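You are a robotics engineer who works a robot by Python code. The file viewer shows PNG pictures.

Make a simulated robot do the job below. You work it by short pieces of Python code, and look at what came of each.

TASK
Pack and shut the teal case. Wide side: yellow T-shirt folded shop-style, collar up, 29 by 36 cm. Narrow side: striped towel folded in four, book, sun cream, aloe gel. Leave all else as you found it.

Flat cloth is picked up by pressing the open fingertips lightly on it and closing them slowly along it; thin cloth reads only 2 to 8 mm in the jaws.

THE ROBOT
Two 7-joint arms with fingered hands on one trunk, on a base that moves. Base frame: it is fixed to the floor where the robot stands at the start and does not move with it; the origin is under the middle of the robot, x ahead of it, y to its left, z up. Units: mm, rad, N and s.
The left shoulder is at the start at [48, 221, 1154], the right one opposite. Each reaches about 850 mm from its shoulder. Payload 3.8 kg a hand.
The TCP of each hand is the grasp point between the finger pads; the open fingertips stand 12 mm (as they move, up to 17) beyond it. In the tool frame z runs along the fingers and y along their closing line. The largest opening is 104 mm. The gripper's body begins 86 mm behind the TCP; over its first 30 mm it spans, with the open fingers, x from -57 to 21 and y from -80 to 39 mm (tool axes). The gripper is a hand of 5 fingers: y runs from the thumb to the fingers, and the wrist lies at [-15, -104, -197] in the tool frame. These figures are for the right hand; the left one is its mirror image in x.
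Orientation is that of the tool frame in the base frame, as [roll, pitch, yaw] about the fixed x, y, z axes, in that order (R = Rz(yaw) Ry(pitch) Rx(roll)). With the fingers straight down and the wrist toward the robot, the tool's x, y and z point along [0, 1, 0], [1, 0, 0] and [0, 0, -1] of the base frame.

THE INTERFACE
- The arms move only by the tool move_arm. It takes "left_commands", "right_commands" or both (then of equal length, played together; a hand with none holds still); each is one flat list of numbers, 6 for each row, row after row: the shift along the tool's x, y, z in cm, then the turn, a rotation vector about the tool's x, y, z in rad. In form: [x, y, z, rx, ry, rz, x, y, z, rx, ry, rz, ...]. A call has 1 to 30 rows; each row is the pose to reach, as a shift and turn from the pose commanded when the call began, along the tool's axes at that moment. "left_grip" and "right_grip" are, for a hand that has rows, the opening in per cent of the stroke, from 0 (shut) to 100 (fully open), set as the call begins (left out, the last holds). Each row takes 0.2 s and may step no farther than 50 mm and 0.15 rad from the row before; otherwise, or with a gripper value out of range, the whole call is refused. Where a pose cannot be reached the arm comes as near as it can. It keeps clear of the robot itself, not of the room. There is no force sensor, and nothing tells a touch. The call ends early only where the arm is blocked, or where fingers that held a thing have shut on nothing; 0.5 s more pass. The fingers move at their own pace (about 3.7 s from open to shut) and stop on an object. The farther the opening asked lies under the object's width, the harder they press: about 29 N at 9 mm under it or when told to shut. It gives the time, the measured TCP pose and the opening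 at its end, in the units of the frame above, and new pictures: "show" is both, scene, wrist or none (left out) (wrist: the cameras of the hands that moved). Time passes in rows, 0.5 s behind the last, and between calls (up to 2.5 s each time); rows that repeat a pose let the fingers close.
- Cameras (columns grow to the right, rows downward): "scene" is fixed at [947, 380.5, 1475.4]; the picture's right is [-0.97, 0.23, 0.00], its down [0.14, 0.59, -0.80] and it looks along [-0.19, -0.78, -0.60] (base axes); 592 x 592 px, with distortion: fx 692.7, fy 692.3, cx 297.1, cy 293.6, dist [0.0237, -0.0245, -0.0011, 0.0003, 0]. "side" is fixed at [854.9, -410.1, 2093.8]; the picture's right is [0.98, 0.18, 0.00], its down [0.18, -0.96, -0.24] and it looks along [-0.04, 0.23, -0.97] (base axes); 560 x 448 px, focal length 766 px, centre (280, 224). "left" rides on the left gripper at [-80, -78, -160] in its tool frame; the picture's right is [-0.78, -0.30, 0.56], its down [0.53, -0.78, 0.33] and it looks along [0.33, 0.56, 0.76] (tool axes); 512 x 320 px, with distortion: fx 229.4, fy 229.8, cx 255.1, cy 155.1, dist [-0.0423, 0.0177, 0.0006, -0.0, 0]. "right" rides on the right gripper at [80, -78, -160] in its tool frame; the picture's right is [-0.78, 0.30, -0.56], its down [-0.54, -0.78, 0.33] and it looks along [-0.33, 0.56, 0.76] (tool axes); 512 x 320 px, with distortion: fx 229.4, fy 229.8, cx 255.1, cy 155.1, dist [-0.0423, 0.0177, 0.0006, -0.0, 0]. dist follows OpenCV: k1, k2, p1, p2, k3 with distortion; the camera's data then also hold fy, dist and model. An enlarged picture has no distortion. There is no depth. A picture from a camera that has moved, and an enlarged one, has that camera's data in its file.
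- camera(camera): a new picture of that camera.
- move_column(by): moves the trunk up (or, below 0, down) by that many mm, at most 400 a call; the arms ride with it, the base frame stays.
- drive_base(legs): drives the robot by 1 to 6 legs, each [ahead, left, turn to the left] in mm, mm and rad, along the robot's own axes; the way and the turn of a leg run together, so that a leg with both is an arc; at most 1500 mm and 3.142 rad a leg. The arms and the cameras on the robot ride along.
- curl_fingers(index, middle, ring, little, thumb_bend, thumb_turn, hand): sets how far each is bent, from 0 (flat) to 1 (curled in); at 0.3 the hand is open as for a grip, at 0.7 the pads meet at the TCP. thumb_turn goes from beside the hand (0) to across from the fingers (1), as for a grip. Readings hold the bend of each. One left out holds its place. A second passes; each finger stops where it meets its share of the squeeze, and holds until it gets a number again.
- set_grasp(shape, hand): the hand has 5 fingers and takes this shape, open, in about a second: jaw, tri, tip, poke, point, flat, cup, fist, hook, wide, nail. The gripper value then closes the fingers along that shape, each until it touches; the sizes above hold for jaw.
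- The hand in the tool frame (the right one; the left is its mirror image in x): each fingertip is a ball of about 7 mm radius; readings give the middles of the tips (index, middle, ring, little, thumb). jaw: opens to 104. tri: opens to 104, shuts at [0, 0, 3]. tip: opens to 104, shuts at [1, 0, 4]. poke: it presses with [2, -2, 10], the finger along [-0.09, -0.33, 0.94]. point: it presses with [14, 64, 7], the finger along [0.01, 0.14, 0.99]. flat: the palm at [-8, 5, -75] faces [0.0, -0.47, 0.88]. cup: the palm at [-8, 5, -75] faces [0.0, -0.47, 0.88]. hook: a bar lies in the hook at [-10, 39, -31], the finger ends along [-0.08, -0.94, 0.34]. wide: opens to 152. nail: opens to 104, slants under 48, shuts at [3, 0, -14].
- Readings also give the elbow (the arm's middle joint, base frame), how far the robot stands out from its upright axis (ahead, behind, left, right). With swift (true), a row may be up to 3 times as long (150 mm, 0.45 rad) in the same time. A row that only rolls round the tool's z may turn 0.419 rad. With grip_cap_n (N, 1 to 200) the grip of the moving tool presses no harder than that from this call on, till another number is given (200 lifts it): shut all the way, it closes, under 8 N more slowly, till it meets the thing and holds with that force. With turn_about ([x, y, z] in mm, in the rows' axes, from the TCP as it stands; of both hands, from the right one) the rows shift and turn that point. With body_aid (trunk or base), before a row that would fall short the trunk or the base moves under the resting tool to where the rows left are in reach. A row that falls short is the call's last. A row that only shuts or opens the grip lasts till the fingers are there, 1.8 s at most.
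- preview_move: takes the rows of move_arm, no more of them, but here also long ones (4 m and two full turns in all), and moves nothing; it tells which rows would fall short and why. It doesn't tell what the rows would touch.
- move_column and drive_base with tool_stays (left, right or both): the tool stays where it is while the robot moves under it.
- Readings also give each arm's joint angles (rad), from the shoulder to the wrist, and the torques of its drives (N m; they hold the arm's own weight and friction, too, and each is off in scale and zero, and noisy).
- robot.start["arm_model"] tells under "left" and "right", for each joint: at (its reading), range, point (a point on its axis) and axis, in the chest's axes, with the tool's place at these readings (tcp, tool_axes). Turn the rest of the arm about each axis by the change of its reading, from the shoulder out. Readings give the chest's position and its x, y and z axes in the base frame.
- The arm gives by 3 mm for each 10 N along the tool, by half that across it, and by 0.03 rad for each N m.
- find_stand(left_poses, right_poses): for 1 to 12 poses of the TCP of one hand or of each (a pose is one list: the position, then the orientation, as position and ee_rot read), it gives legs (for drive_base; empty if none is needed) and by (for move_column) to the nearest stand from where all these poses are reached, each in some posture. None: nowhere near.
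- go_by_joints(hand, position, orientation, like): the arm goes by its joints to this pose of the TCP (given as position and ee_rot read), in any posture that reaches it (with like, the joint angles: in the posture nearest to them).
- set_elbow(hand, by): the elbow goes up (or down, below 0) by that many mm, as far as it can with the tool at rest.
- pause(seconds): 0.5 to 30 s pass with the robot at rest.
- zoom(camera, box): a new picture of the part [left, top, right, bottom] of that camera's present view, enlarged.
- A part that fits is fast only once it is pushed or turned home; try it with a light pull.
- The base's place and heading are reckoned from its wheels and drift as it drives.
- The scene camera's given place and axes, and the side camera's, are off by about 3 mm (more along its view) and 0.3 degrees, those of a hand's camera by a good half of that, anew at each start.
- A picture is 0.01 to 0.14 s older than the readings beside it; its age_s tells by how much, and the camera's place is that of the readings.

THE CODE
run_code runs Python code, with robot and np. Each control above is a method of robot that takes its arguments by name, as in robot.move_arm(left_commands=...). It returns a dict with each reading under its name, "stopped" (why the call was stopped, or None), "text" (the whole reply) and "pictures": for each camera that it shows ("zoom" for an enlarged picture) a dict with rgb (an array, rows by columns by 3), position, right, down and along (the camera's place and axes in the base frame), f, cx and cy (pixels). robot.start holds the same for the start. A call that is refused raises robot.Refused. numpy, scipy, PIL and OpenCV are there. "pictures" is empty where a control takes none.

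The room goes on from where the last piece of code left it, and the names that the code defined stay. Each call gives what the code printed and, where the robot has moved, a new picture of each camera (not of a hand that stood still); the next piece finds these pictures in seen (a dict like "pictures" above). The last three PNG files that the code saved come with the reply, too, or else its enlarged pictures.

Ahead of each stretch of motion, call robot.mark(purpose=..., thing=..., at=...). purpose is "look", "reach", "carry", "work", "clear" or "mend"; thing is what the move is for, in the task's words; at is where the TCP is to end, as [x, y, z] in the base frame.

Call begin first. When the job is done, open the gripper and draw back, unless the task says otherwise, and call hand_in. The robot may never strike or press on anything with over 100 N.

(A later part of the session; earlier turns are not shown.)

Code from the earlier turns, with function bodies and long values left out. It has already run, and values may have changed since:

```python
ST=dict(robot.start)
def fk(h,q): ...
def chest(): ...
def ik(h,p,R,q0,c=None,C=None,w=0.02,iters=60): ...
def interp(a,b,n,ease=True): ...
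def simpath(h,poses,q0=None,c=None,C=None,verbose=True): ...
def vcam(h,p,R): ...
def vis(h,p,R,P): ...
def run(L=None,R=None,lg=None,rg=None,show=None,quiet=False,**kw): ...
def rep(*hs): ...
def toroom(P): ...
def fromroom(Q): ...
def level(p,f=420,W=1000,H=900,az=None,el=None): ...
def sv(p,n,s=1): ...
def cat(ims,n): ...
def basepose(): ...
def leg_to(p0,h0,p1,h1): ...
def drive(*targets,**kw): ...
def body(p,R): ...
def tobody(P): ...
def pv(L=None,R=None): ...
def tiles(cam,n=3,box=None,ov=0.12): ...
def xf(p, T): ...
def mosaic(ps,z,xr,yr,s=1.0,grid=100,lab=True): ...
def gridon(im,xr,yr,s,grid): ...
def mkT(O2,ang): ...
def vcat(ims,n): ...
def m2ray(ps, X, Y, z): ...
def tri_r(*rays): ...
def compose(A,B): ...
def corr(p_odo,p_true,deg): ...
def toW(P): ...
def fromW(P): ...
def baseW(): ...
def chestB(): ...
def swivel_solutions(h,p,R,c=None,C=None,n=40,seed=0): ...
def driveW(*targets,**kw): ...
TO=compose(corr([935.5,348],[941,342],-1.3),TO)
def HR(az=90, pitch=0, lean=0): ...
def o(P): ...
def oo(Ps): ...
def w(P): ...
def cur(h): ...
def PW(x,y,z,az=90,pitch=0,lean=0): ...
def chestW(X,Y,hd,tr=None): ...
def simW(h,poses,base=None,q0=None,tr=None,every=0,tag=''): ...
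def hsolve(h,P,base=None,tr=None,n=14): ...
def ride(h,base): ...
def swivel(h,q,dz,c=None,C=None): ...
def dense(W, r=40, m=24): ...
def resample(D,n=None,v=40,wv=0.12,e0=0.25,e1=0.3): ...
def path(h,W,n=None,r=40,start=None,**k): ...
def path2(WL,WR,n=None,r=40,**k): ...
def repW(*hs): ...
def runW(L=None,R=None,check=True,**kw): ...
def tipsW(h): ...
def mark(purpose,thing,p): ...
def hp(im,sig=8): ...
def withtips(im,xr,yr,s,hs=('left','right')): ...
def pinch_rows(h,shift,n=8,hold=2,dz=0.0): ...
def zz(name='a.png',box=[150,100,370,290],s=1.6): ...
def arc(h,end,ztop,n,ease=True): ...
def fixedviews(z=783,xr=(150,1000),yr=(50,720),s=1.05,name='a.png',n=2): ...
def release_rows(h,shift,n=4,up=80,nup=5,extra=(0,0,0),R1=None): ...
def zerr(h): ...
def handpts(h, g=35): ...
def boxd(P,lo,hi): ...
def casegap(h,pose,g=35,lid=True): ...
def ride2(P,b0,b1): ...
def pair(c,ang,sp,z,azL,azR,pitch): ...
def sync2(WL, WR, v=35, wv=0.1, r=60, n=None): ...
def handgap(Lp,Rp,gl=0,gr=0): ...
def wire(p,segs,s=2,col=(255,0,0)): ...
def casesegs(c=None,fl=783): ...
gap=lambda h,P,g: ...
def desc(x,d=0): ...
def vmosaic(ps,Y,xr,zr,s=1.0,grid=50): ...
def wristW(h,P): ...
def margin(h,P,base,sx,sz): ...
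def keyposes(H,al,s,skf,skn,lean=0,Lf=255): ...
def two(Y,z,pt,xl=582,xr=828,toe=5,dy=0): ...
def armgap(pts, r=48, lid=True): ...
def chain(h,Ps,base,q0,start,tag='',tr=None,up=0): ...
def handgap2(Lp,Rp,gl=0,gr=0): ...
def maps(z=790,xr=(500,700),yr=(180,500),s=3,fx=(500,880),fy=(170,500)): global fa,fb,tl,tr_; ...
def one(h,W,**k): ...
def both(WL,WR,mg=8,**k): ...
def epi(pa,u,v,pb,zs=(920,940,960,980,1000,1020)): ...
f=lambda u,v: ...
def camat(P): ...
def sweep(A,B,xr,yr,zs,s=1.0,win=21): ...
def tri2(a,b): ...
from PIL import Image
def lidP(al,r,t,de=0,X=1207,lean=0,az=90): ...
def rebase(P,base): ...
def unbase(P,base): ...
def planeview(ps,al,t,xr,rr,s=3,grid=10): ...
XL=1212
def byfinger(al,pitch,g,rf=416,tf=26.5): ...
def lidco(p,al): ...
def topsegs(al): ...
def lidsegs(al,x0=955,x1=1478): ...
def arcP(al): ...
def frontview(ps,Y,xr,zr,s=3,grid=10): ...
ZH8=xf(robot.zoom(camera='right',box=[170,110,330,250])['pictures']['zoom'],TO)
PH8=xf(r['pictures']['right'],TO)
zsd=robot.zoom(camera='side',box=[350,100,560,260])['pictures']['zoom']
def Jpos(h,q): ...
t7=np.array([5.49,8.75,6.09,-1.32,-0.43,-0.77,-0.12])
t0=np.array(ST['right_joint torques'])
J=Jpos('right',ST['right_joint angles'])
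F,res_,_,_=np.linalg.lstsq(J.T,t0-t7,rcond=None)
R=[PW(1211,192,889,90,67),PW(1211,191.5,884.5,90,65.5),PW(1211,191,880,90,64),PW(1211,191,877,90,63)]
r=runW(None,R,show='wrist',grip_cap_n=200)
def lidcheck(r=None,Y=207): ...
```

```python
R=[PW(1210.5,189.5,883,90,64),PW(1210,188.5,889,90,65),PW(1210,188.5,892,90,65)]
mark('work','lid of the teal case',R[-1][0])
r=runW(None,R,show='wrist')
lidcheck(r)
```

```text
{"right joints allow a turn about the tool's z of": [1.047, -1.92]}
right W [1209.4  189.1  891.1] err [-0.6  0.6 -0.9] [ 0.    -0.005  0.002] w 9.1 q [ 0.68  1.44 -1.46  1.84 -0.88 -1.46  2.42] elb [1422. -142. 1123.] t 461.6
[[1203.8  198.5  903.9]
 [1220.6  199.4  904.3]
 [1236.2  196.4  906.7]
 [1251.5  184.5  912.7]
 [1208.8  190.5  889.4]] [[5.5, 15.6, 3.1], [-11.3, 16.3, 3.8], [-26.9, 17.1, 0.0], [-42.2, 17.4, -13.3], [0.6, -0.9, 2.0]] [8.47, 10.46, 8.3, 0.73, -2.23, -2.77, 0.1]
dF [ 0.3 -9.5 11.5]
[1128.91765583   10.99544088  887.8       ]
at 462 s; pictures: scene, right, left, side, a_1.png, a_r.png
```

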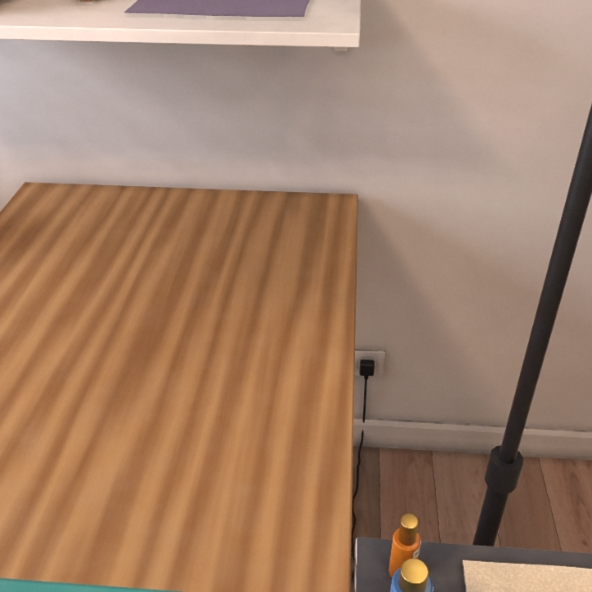

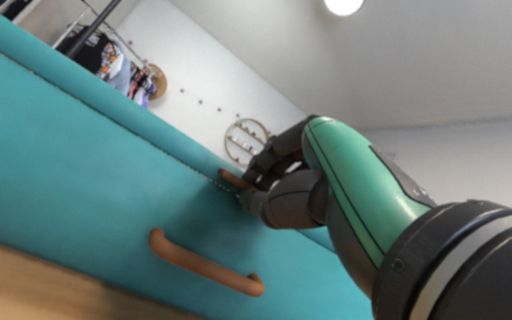

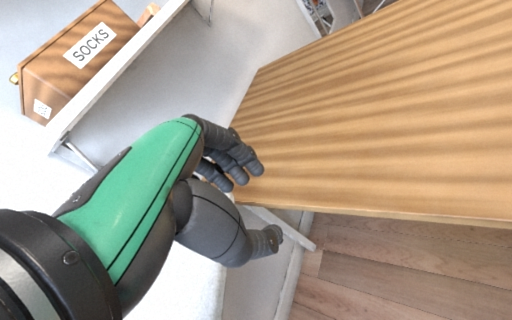

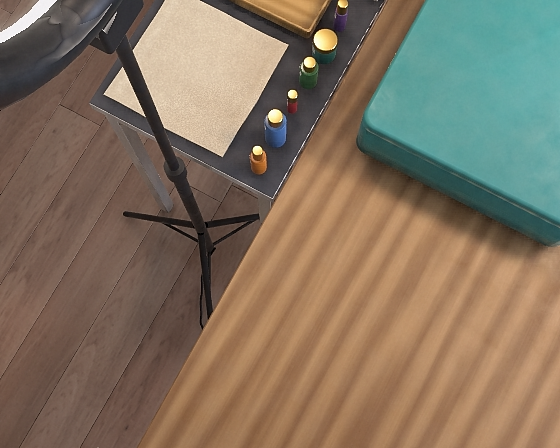

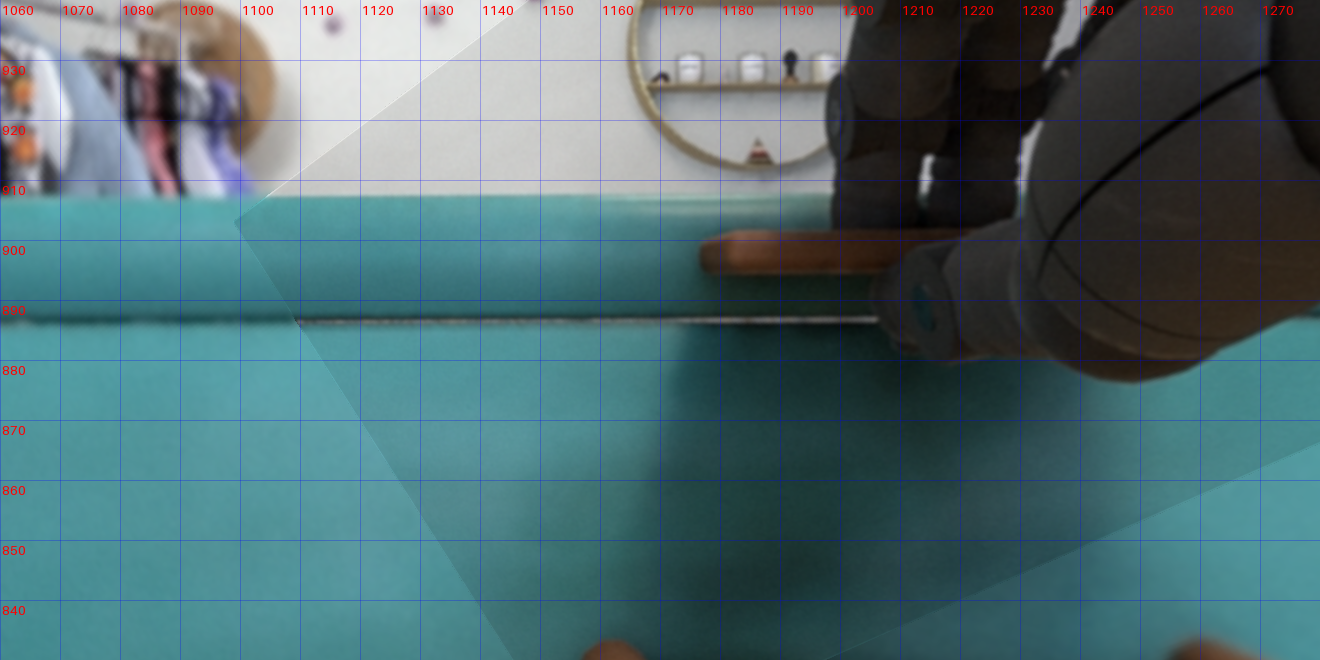

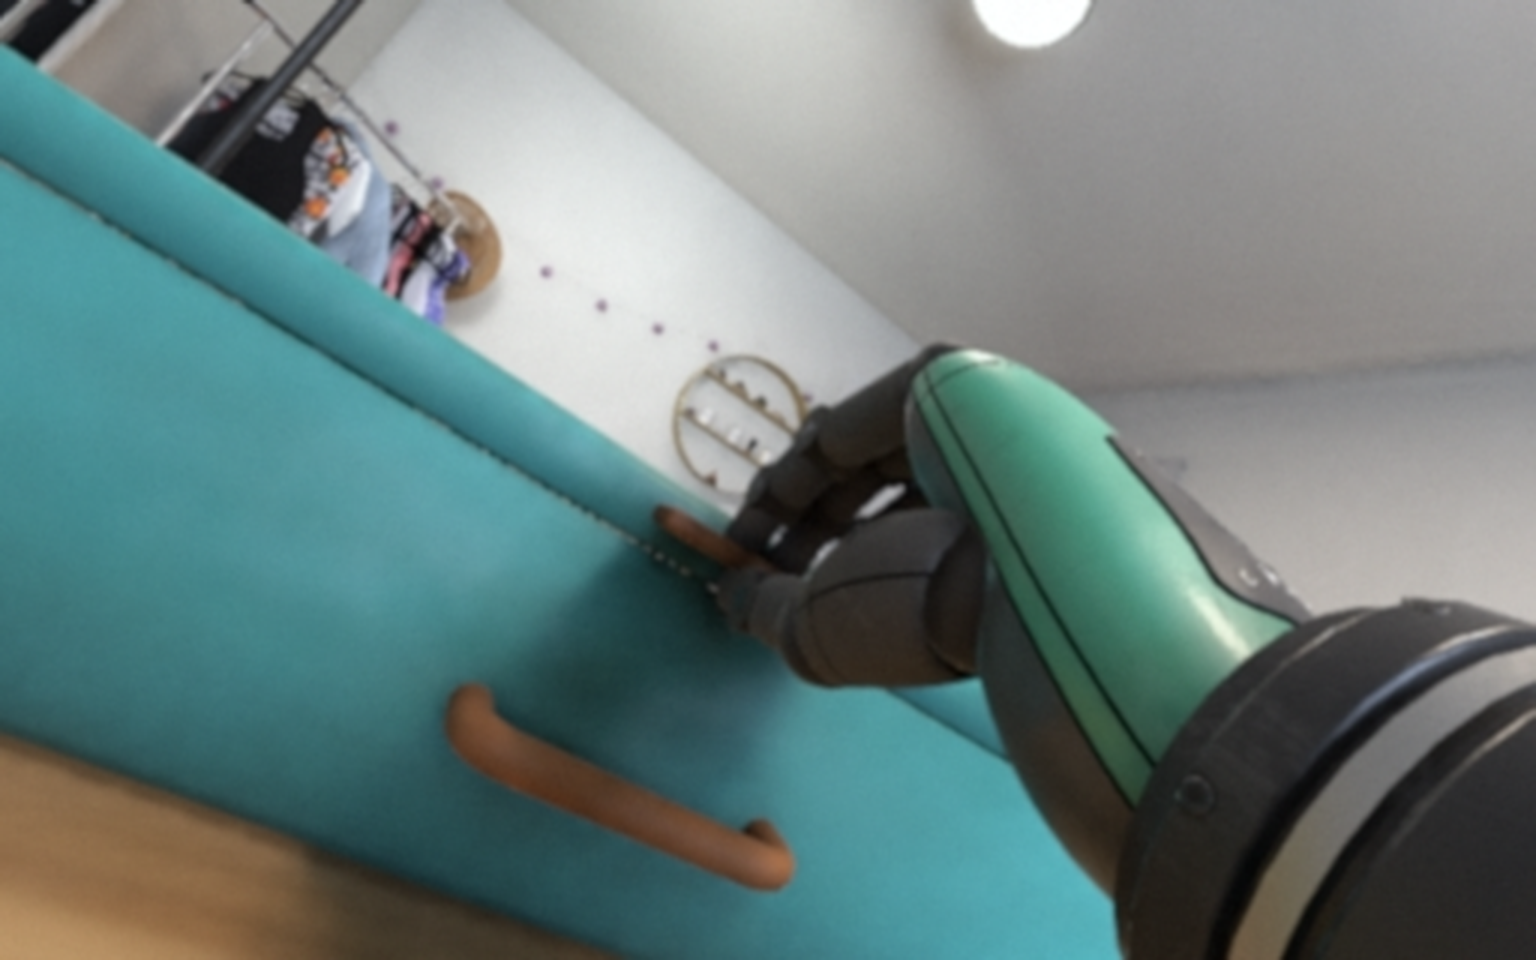

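```python
END=PW(1320,85,1000,94,32)
pre=[PW(1210,188.5,890,90,65),PW(1210,188.5,891,90,65),PW(1210,187,893,90,65)]
R=pre+path('right',[PW(1215,140,900,90,62),END],start=pre[-1],r=30,v=36,wv=0.11)
print(len(R),[P[0].round().tolist() for P in R])
assert pv(None,oo(R)); o_=simW('right',R,every=5); print([armgap(x[1],lid=False) for x in o_][:8])
mark('clear','lid of the teal case',END[0])
r=runW(None,R,rg=60,show='both')
Image.fromarray(r['pictures']['right']['rgb']).resize((1536,960),Image.LANCZOS).save('a_r.png')
zsd=robot.zoom(camera='side',box=[350,100,560,260])['pictures']['zoom']
Image.fromarray(zsd['rgb']).resize((1120,896),Image.LANCZOS).save('a_2.png')
```

```text
11 [[1210.0, 188.0, 890.0], [1210.0, 188.0, 891.0], [1210.0, 187.0, 893.0], [1212.0, 172.0, 895.0], [1217.0, 147.0, 902.0], [1237.0, 129.0, 921.0], [1257.0, 118.0, 940.0], [1278.0, 107.0, 960.0], [1298.0, 97.0, 979.0], [1312.0, 89.0, 993.0], [1320.0, 85.0, 1000.0]]
 right 4 tcp [1217.  147.  902.] q [ 0.65  1.56 -1.48  2.03 -0.84 -1.51  2.4 ] err 0.3 elb [1436. -155. 1151.] wr [1233.  -77.  904.]
 right 9 tcp [1312.   89.  993.] q [ 0.68  2.4  -1.38  2.42 -0.54 -0.71  2.57] err 0.3 elb [1445. -295. 1346.] wr [1340. -107. 1097.]
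 right 10 tcp [1320.   85. 1000.] q [ 0.68  2.46 -1.36  2.41 -0.53 -0.63  2.59] err 0.3 elb [1439. -308. 1356.] wr [1348. -107. 1112.]
[{'table': 57}, {'table': 58}, {'table': 60}, {'table': 71}, {}, {}, {}, {}]
{"right joints allow a turn about the tool's z of": [1.92, -0.524]}
right W [1319.8   83.9 1000.8] err [-0.2 -1.1  0.8] [0.003 0.001 0.001] w 62.5 q [ 0.77  2.45 -1.4   2.42 -0.49 -0.6   2.5 ] elb [1452. -318. 1344.] t 465.0
at 465 s; pictures: scene, right, side, a_r.png, a_2.png
```

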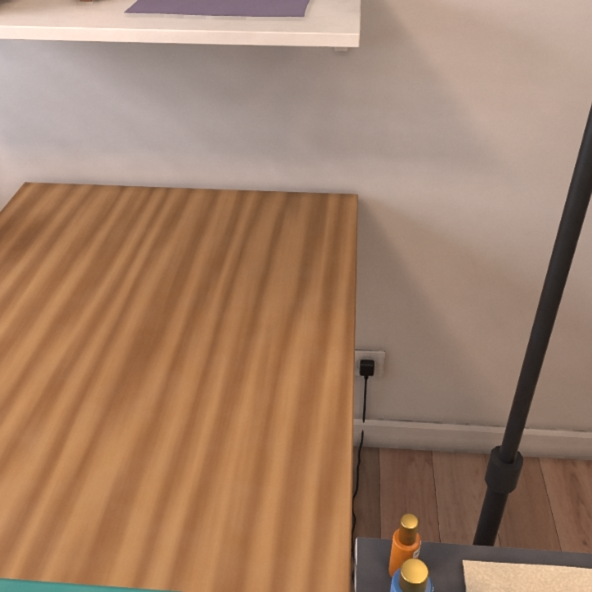

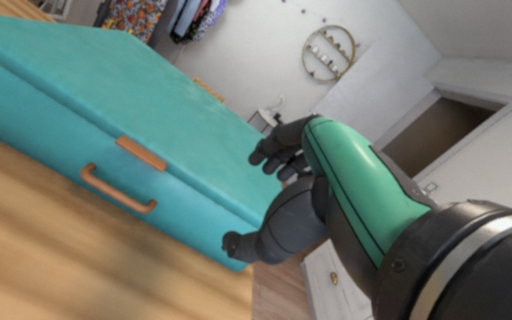

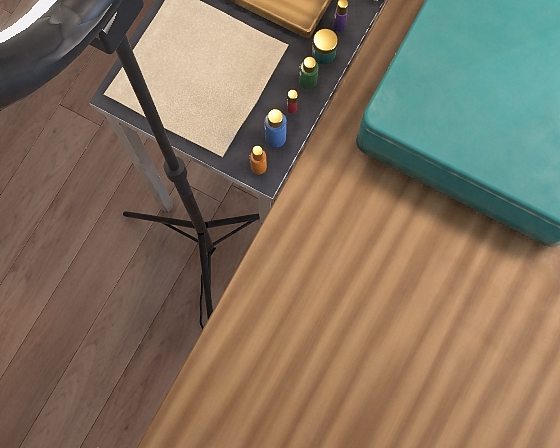

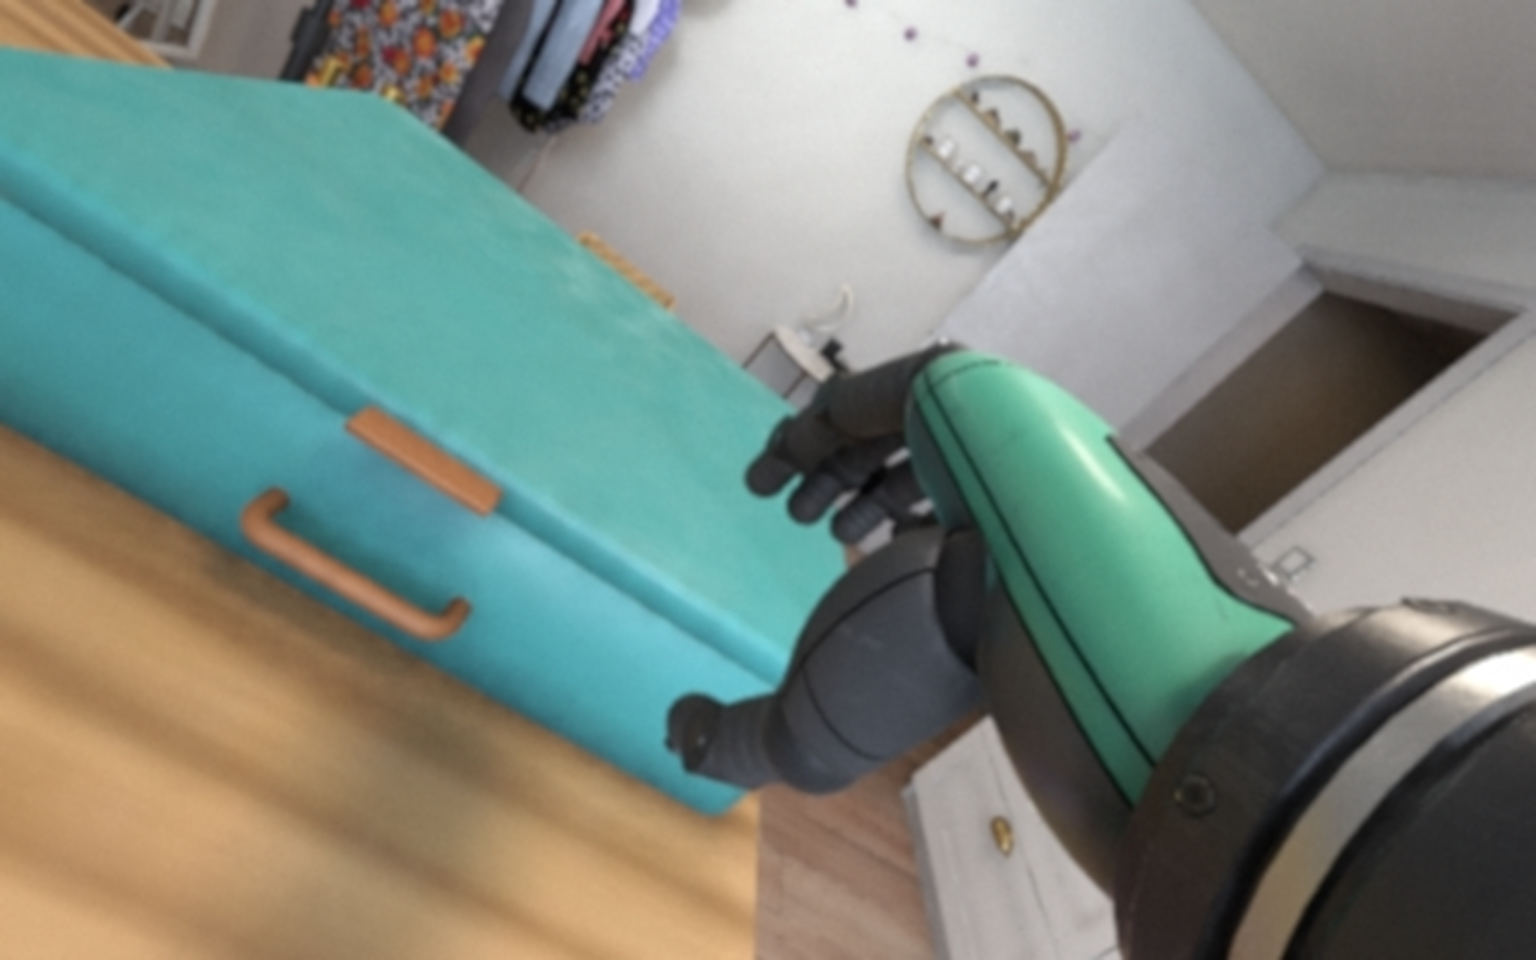

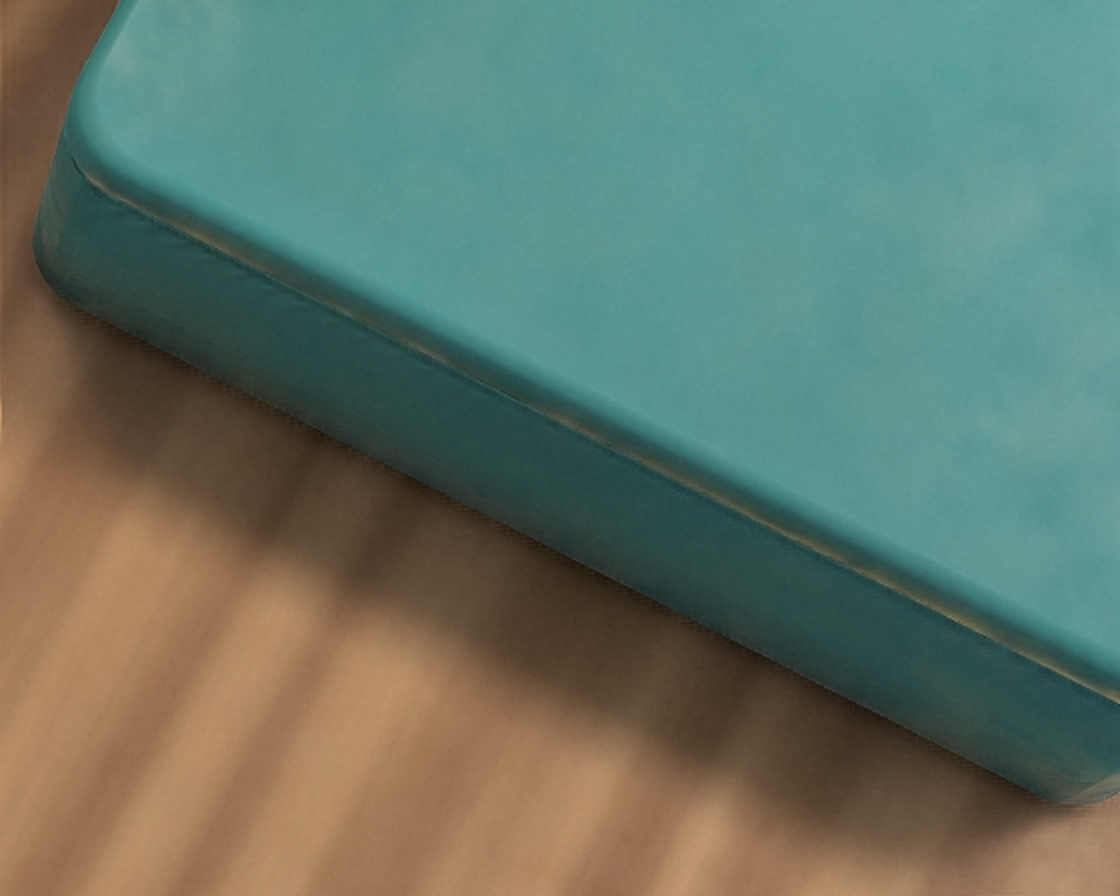

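```python
S0=robot.start['pictures']
sdn=robot.camera(camera='side')['pictures']['side']; scn=robot.camera(camera='scene')['pictures']['scene']
cat([Image.fromarray(x['rgb']).resize((840,672),Image.LANCZOS) for x in (S0['side'],sdn)],'a_1.png')
cat([Image.fromarray(x['rgb']) for x in (S0['scene'],scn)],'a_2.png')
zf=robot.zoom(camera='right',box=[0,40,260,240])['pictures']['zoom']
Image.fromarray(zf['rgb']).resize((1536,960),Image.LANCZOS).save('a_3.png')
repW()
```

```text
left W [ 603.9 -113.6 1041.2] err [-0.5  0.2  0. ] [0. 0. 0.] w 44.9 q [ 1.02  0.76 -0.76  2.04  0.51 -1.43  0.86] elb [ 585. -538. 1057.] t 465.0
right W [1319.8   83.9 1000.8] err [-0.2 -1.1  0.8] [0.003 0.001 0.001] w 62.5 q [ 0.77  2.45 -1.4   2.42 -0.49 -0.6   2.5 ] elb [1452. -318. 1344.] t 465.0
at 465 s; pictures: a_1.png, a_2.png, a_3.png
```

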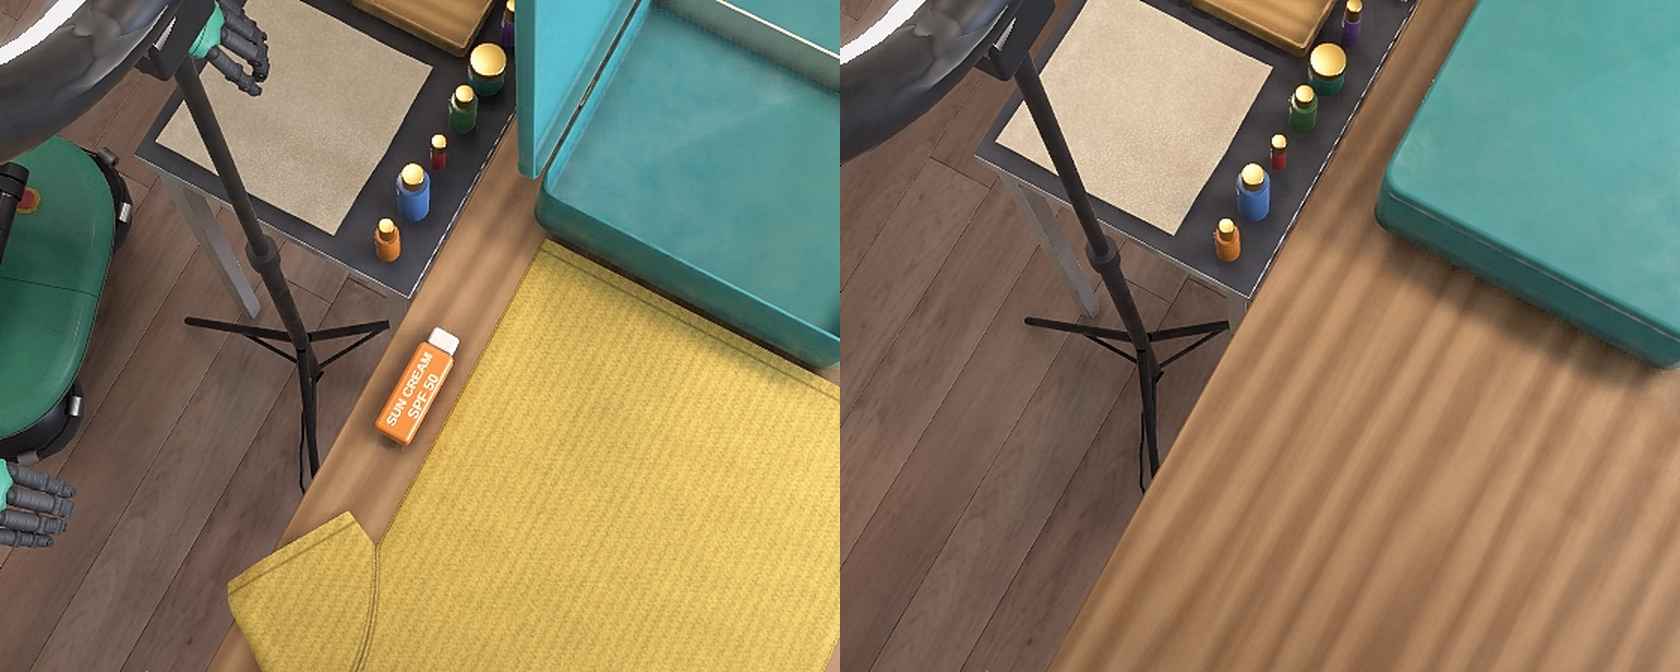

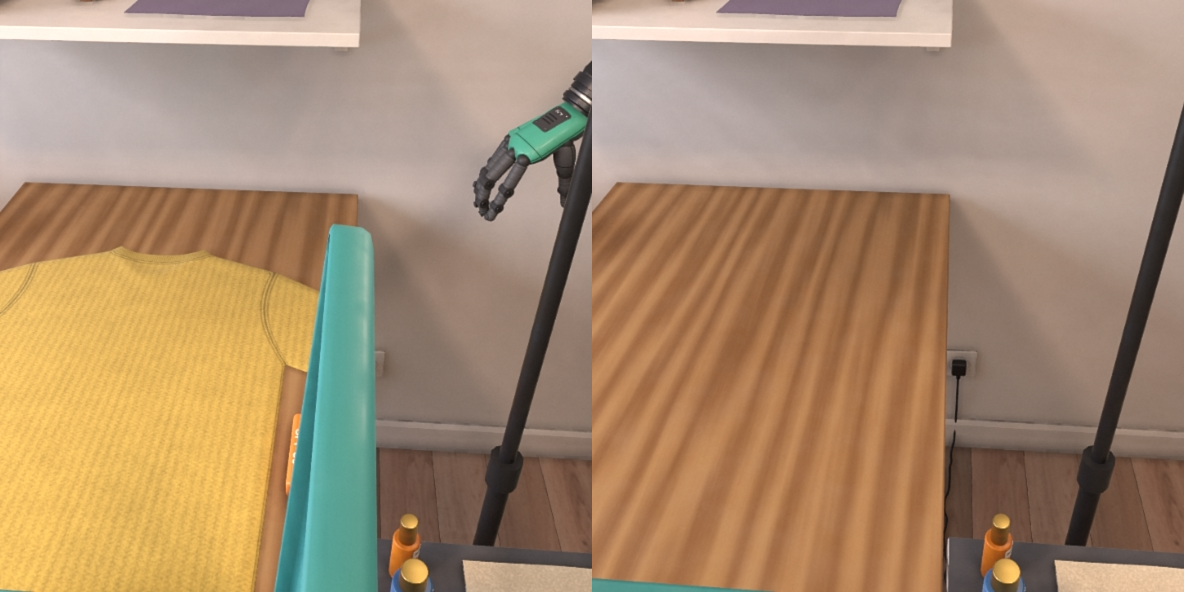

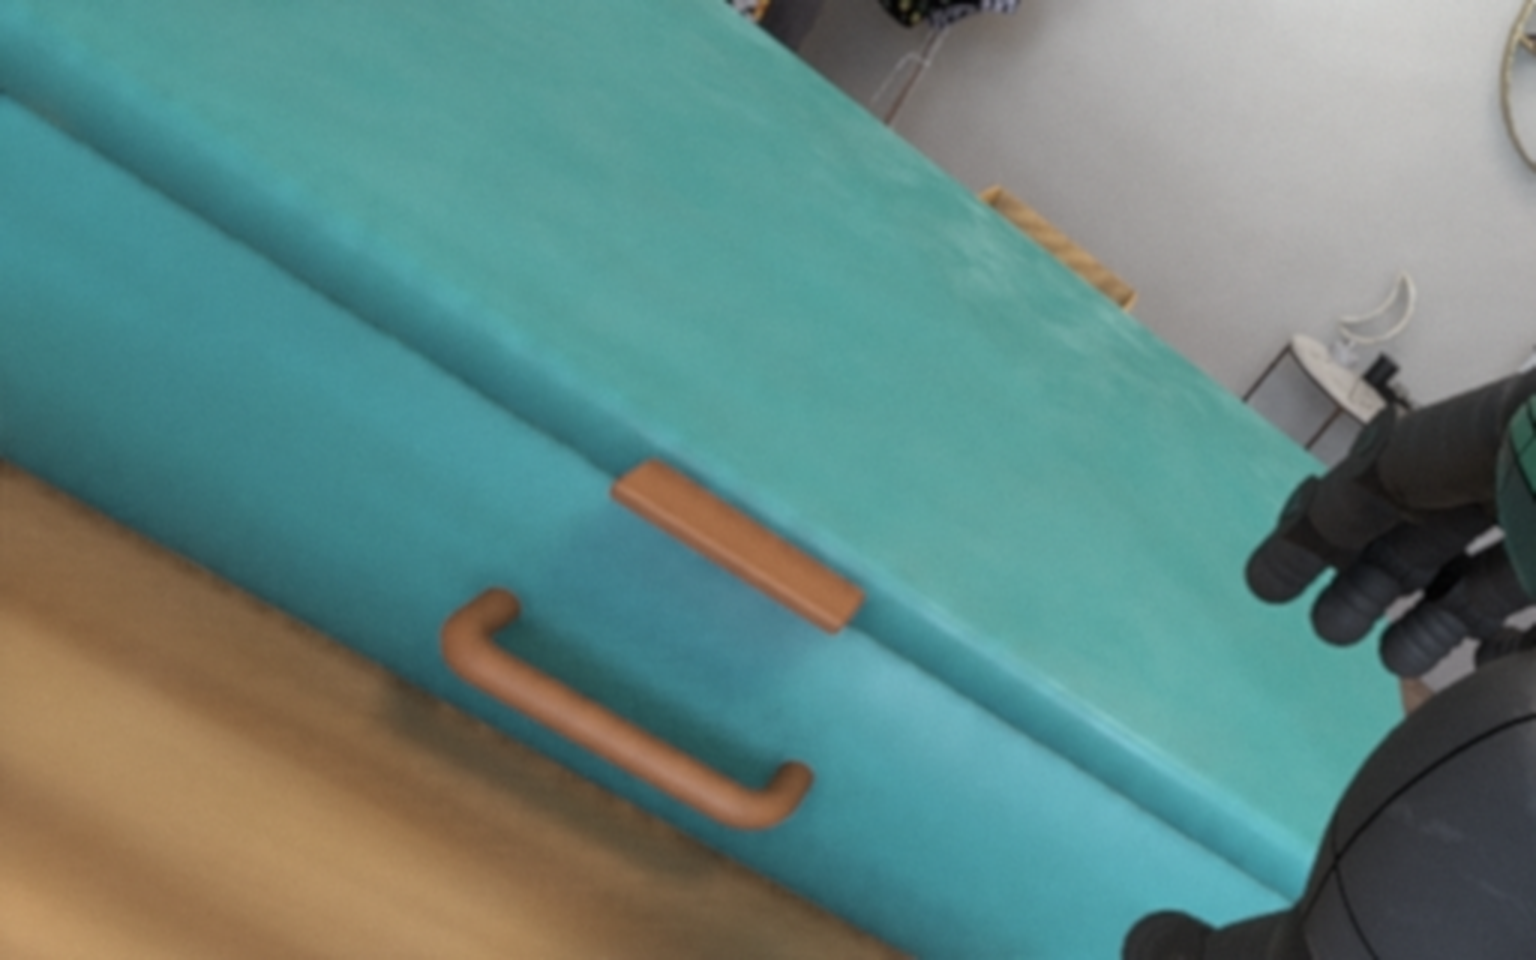

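Request:
hand_in()

```text
Handed in.
```

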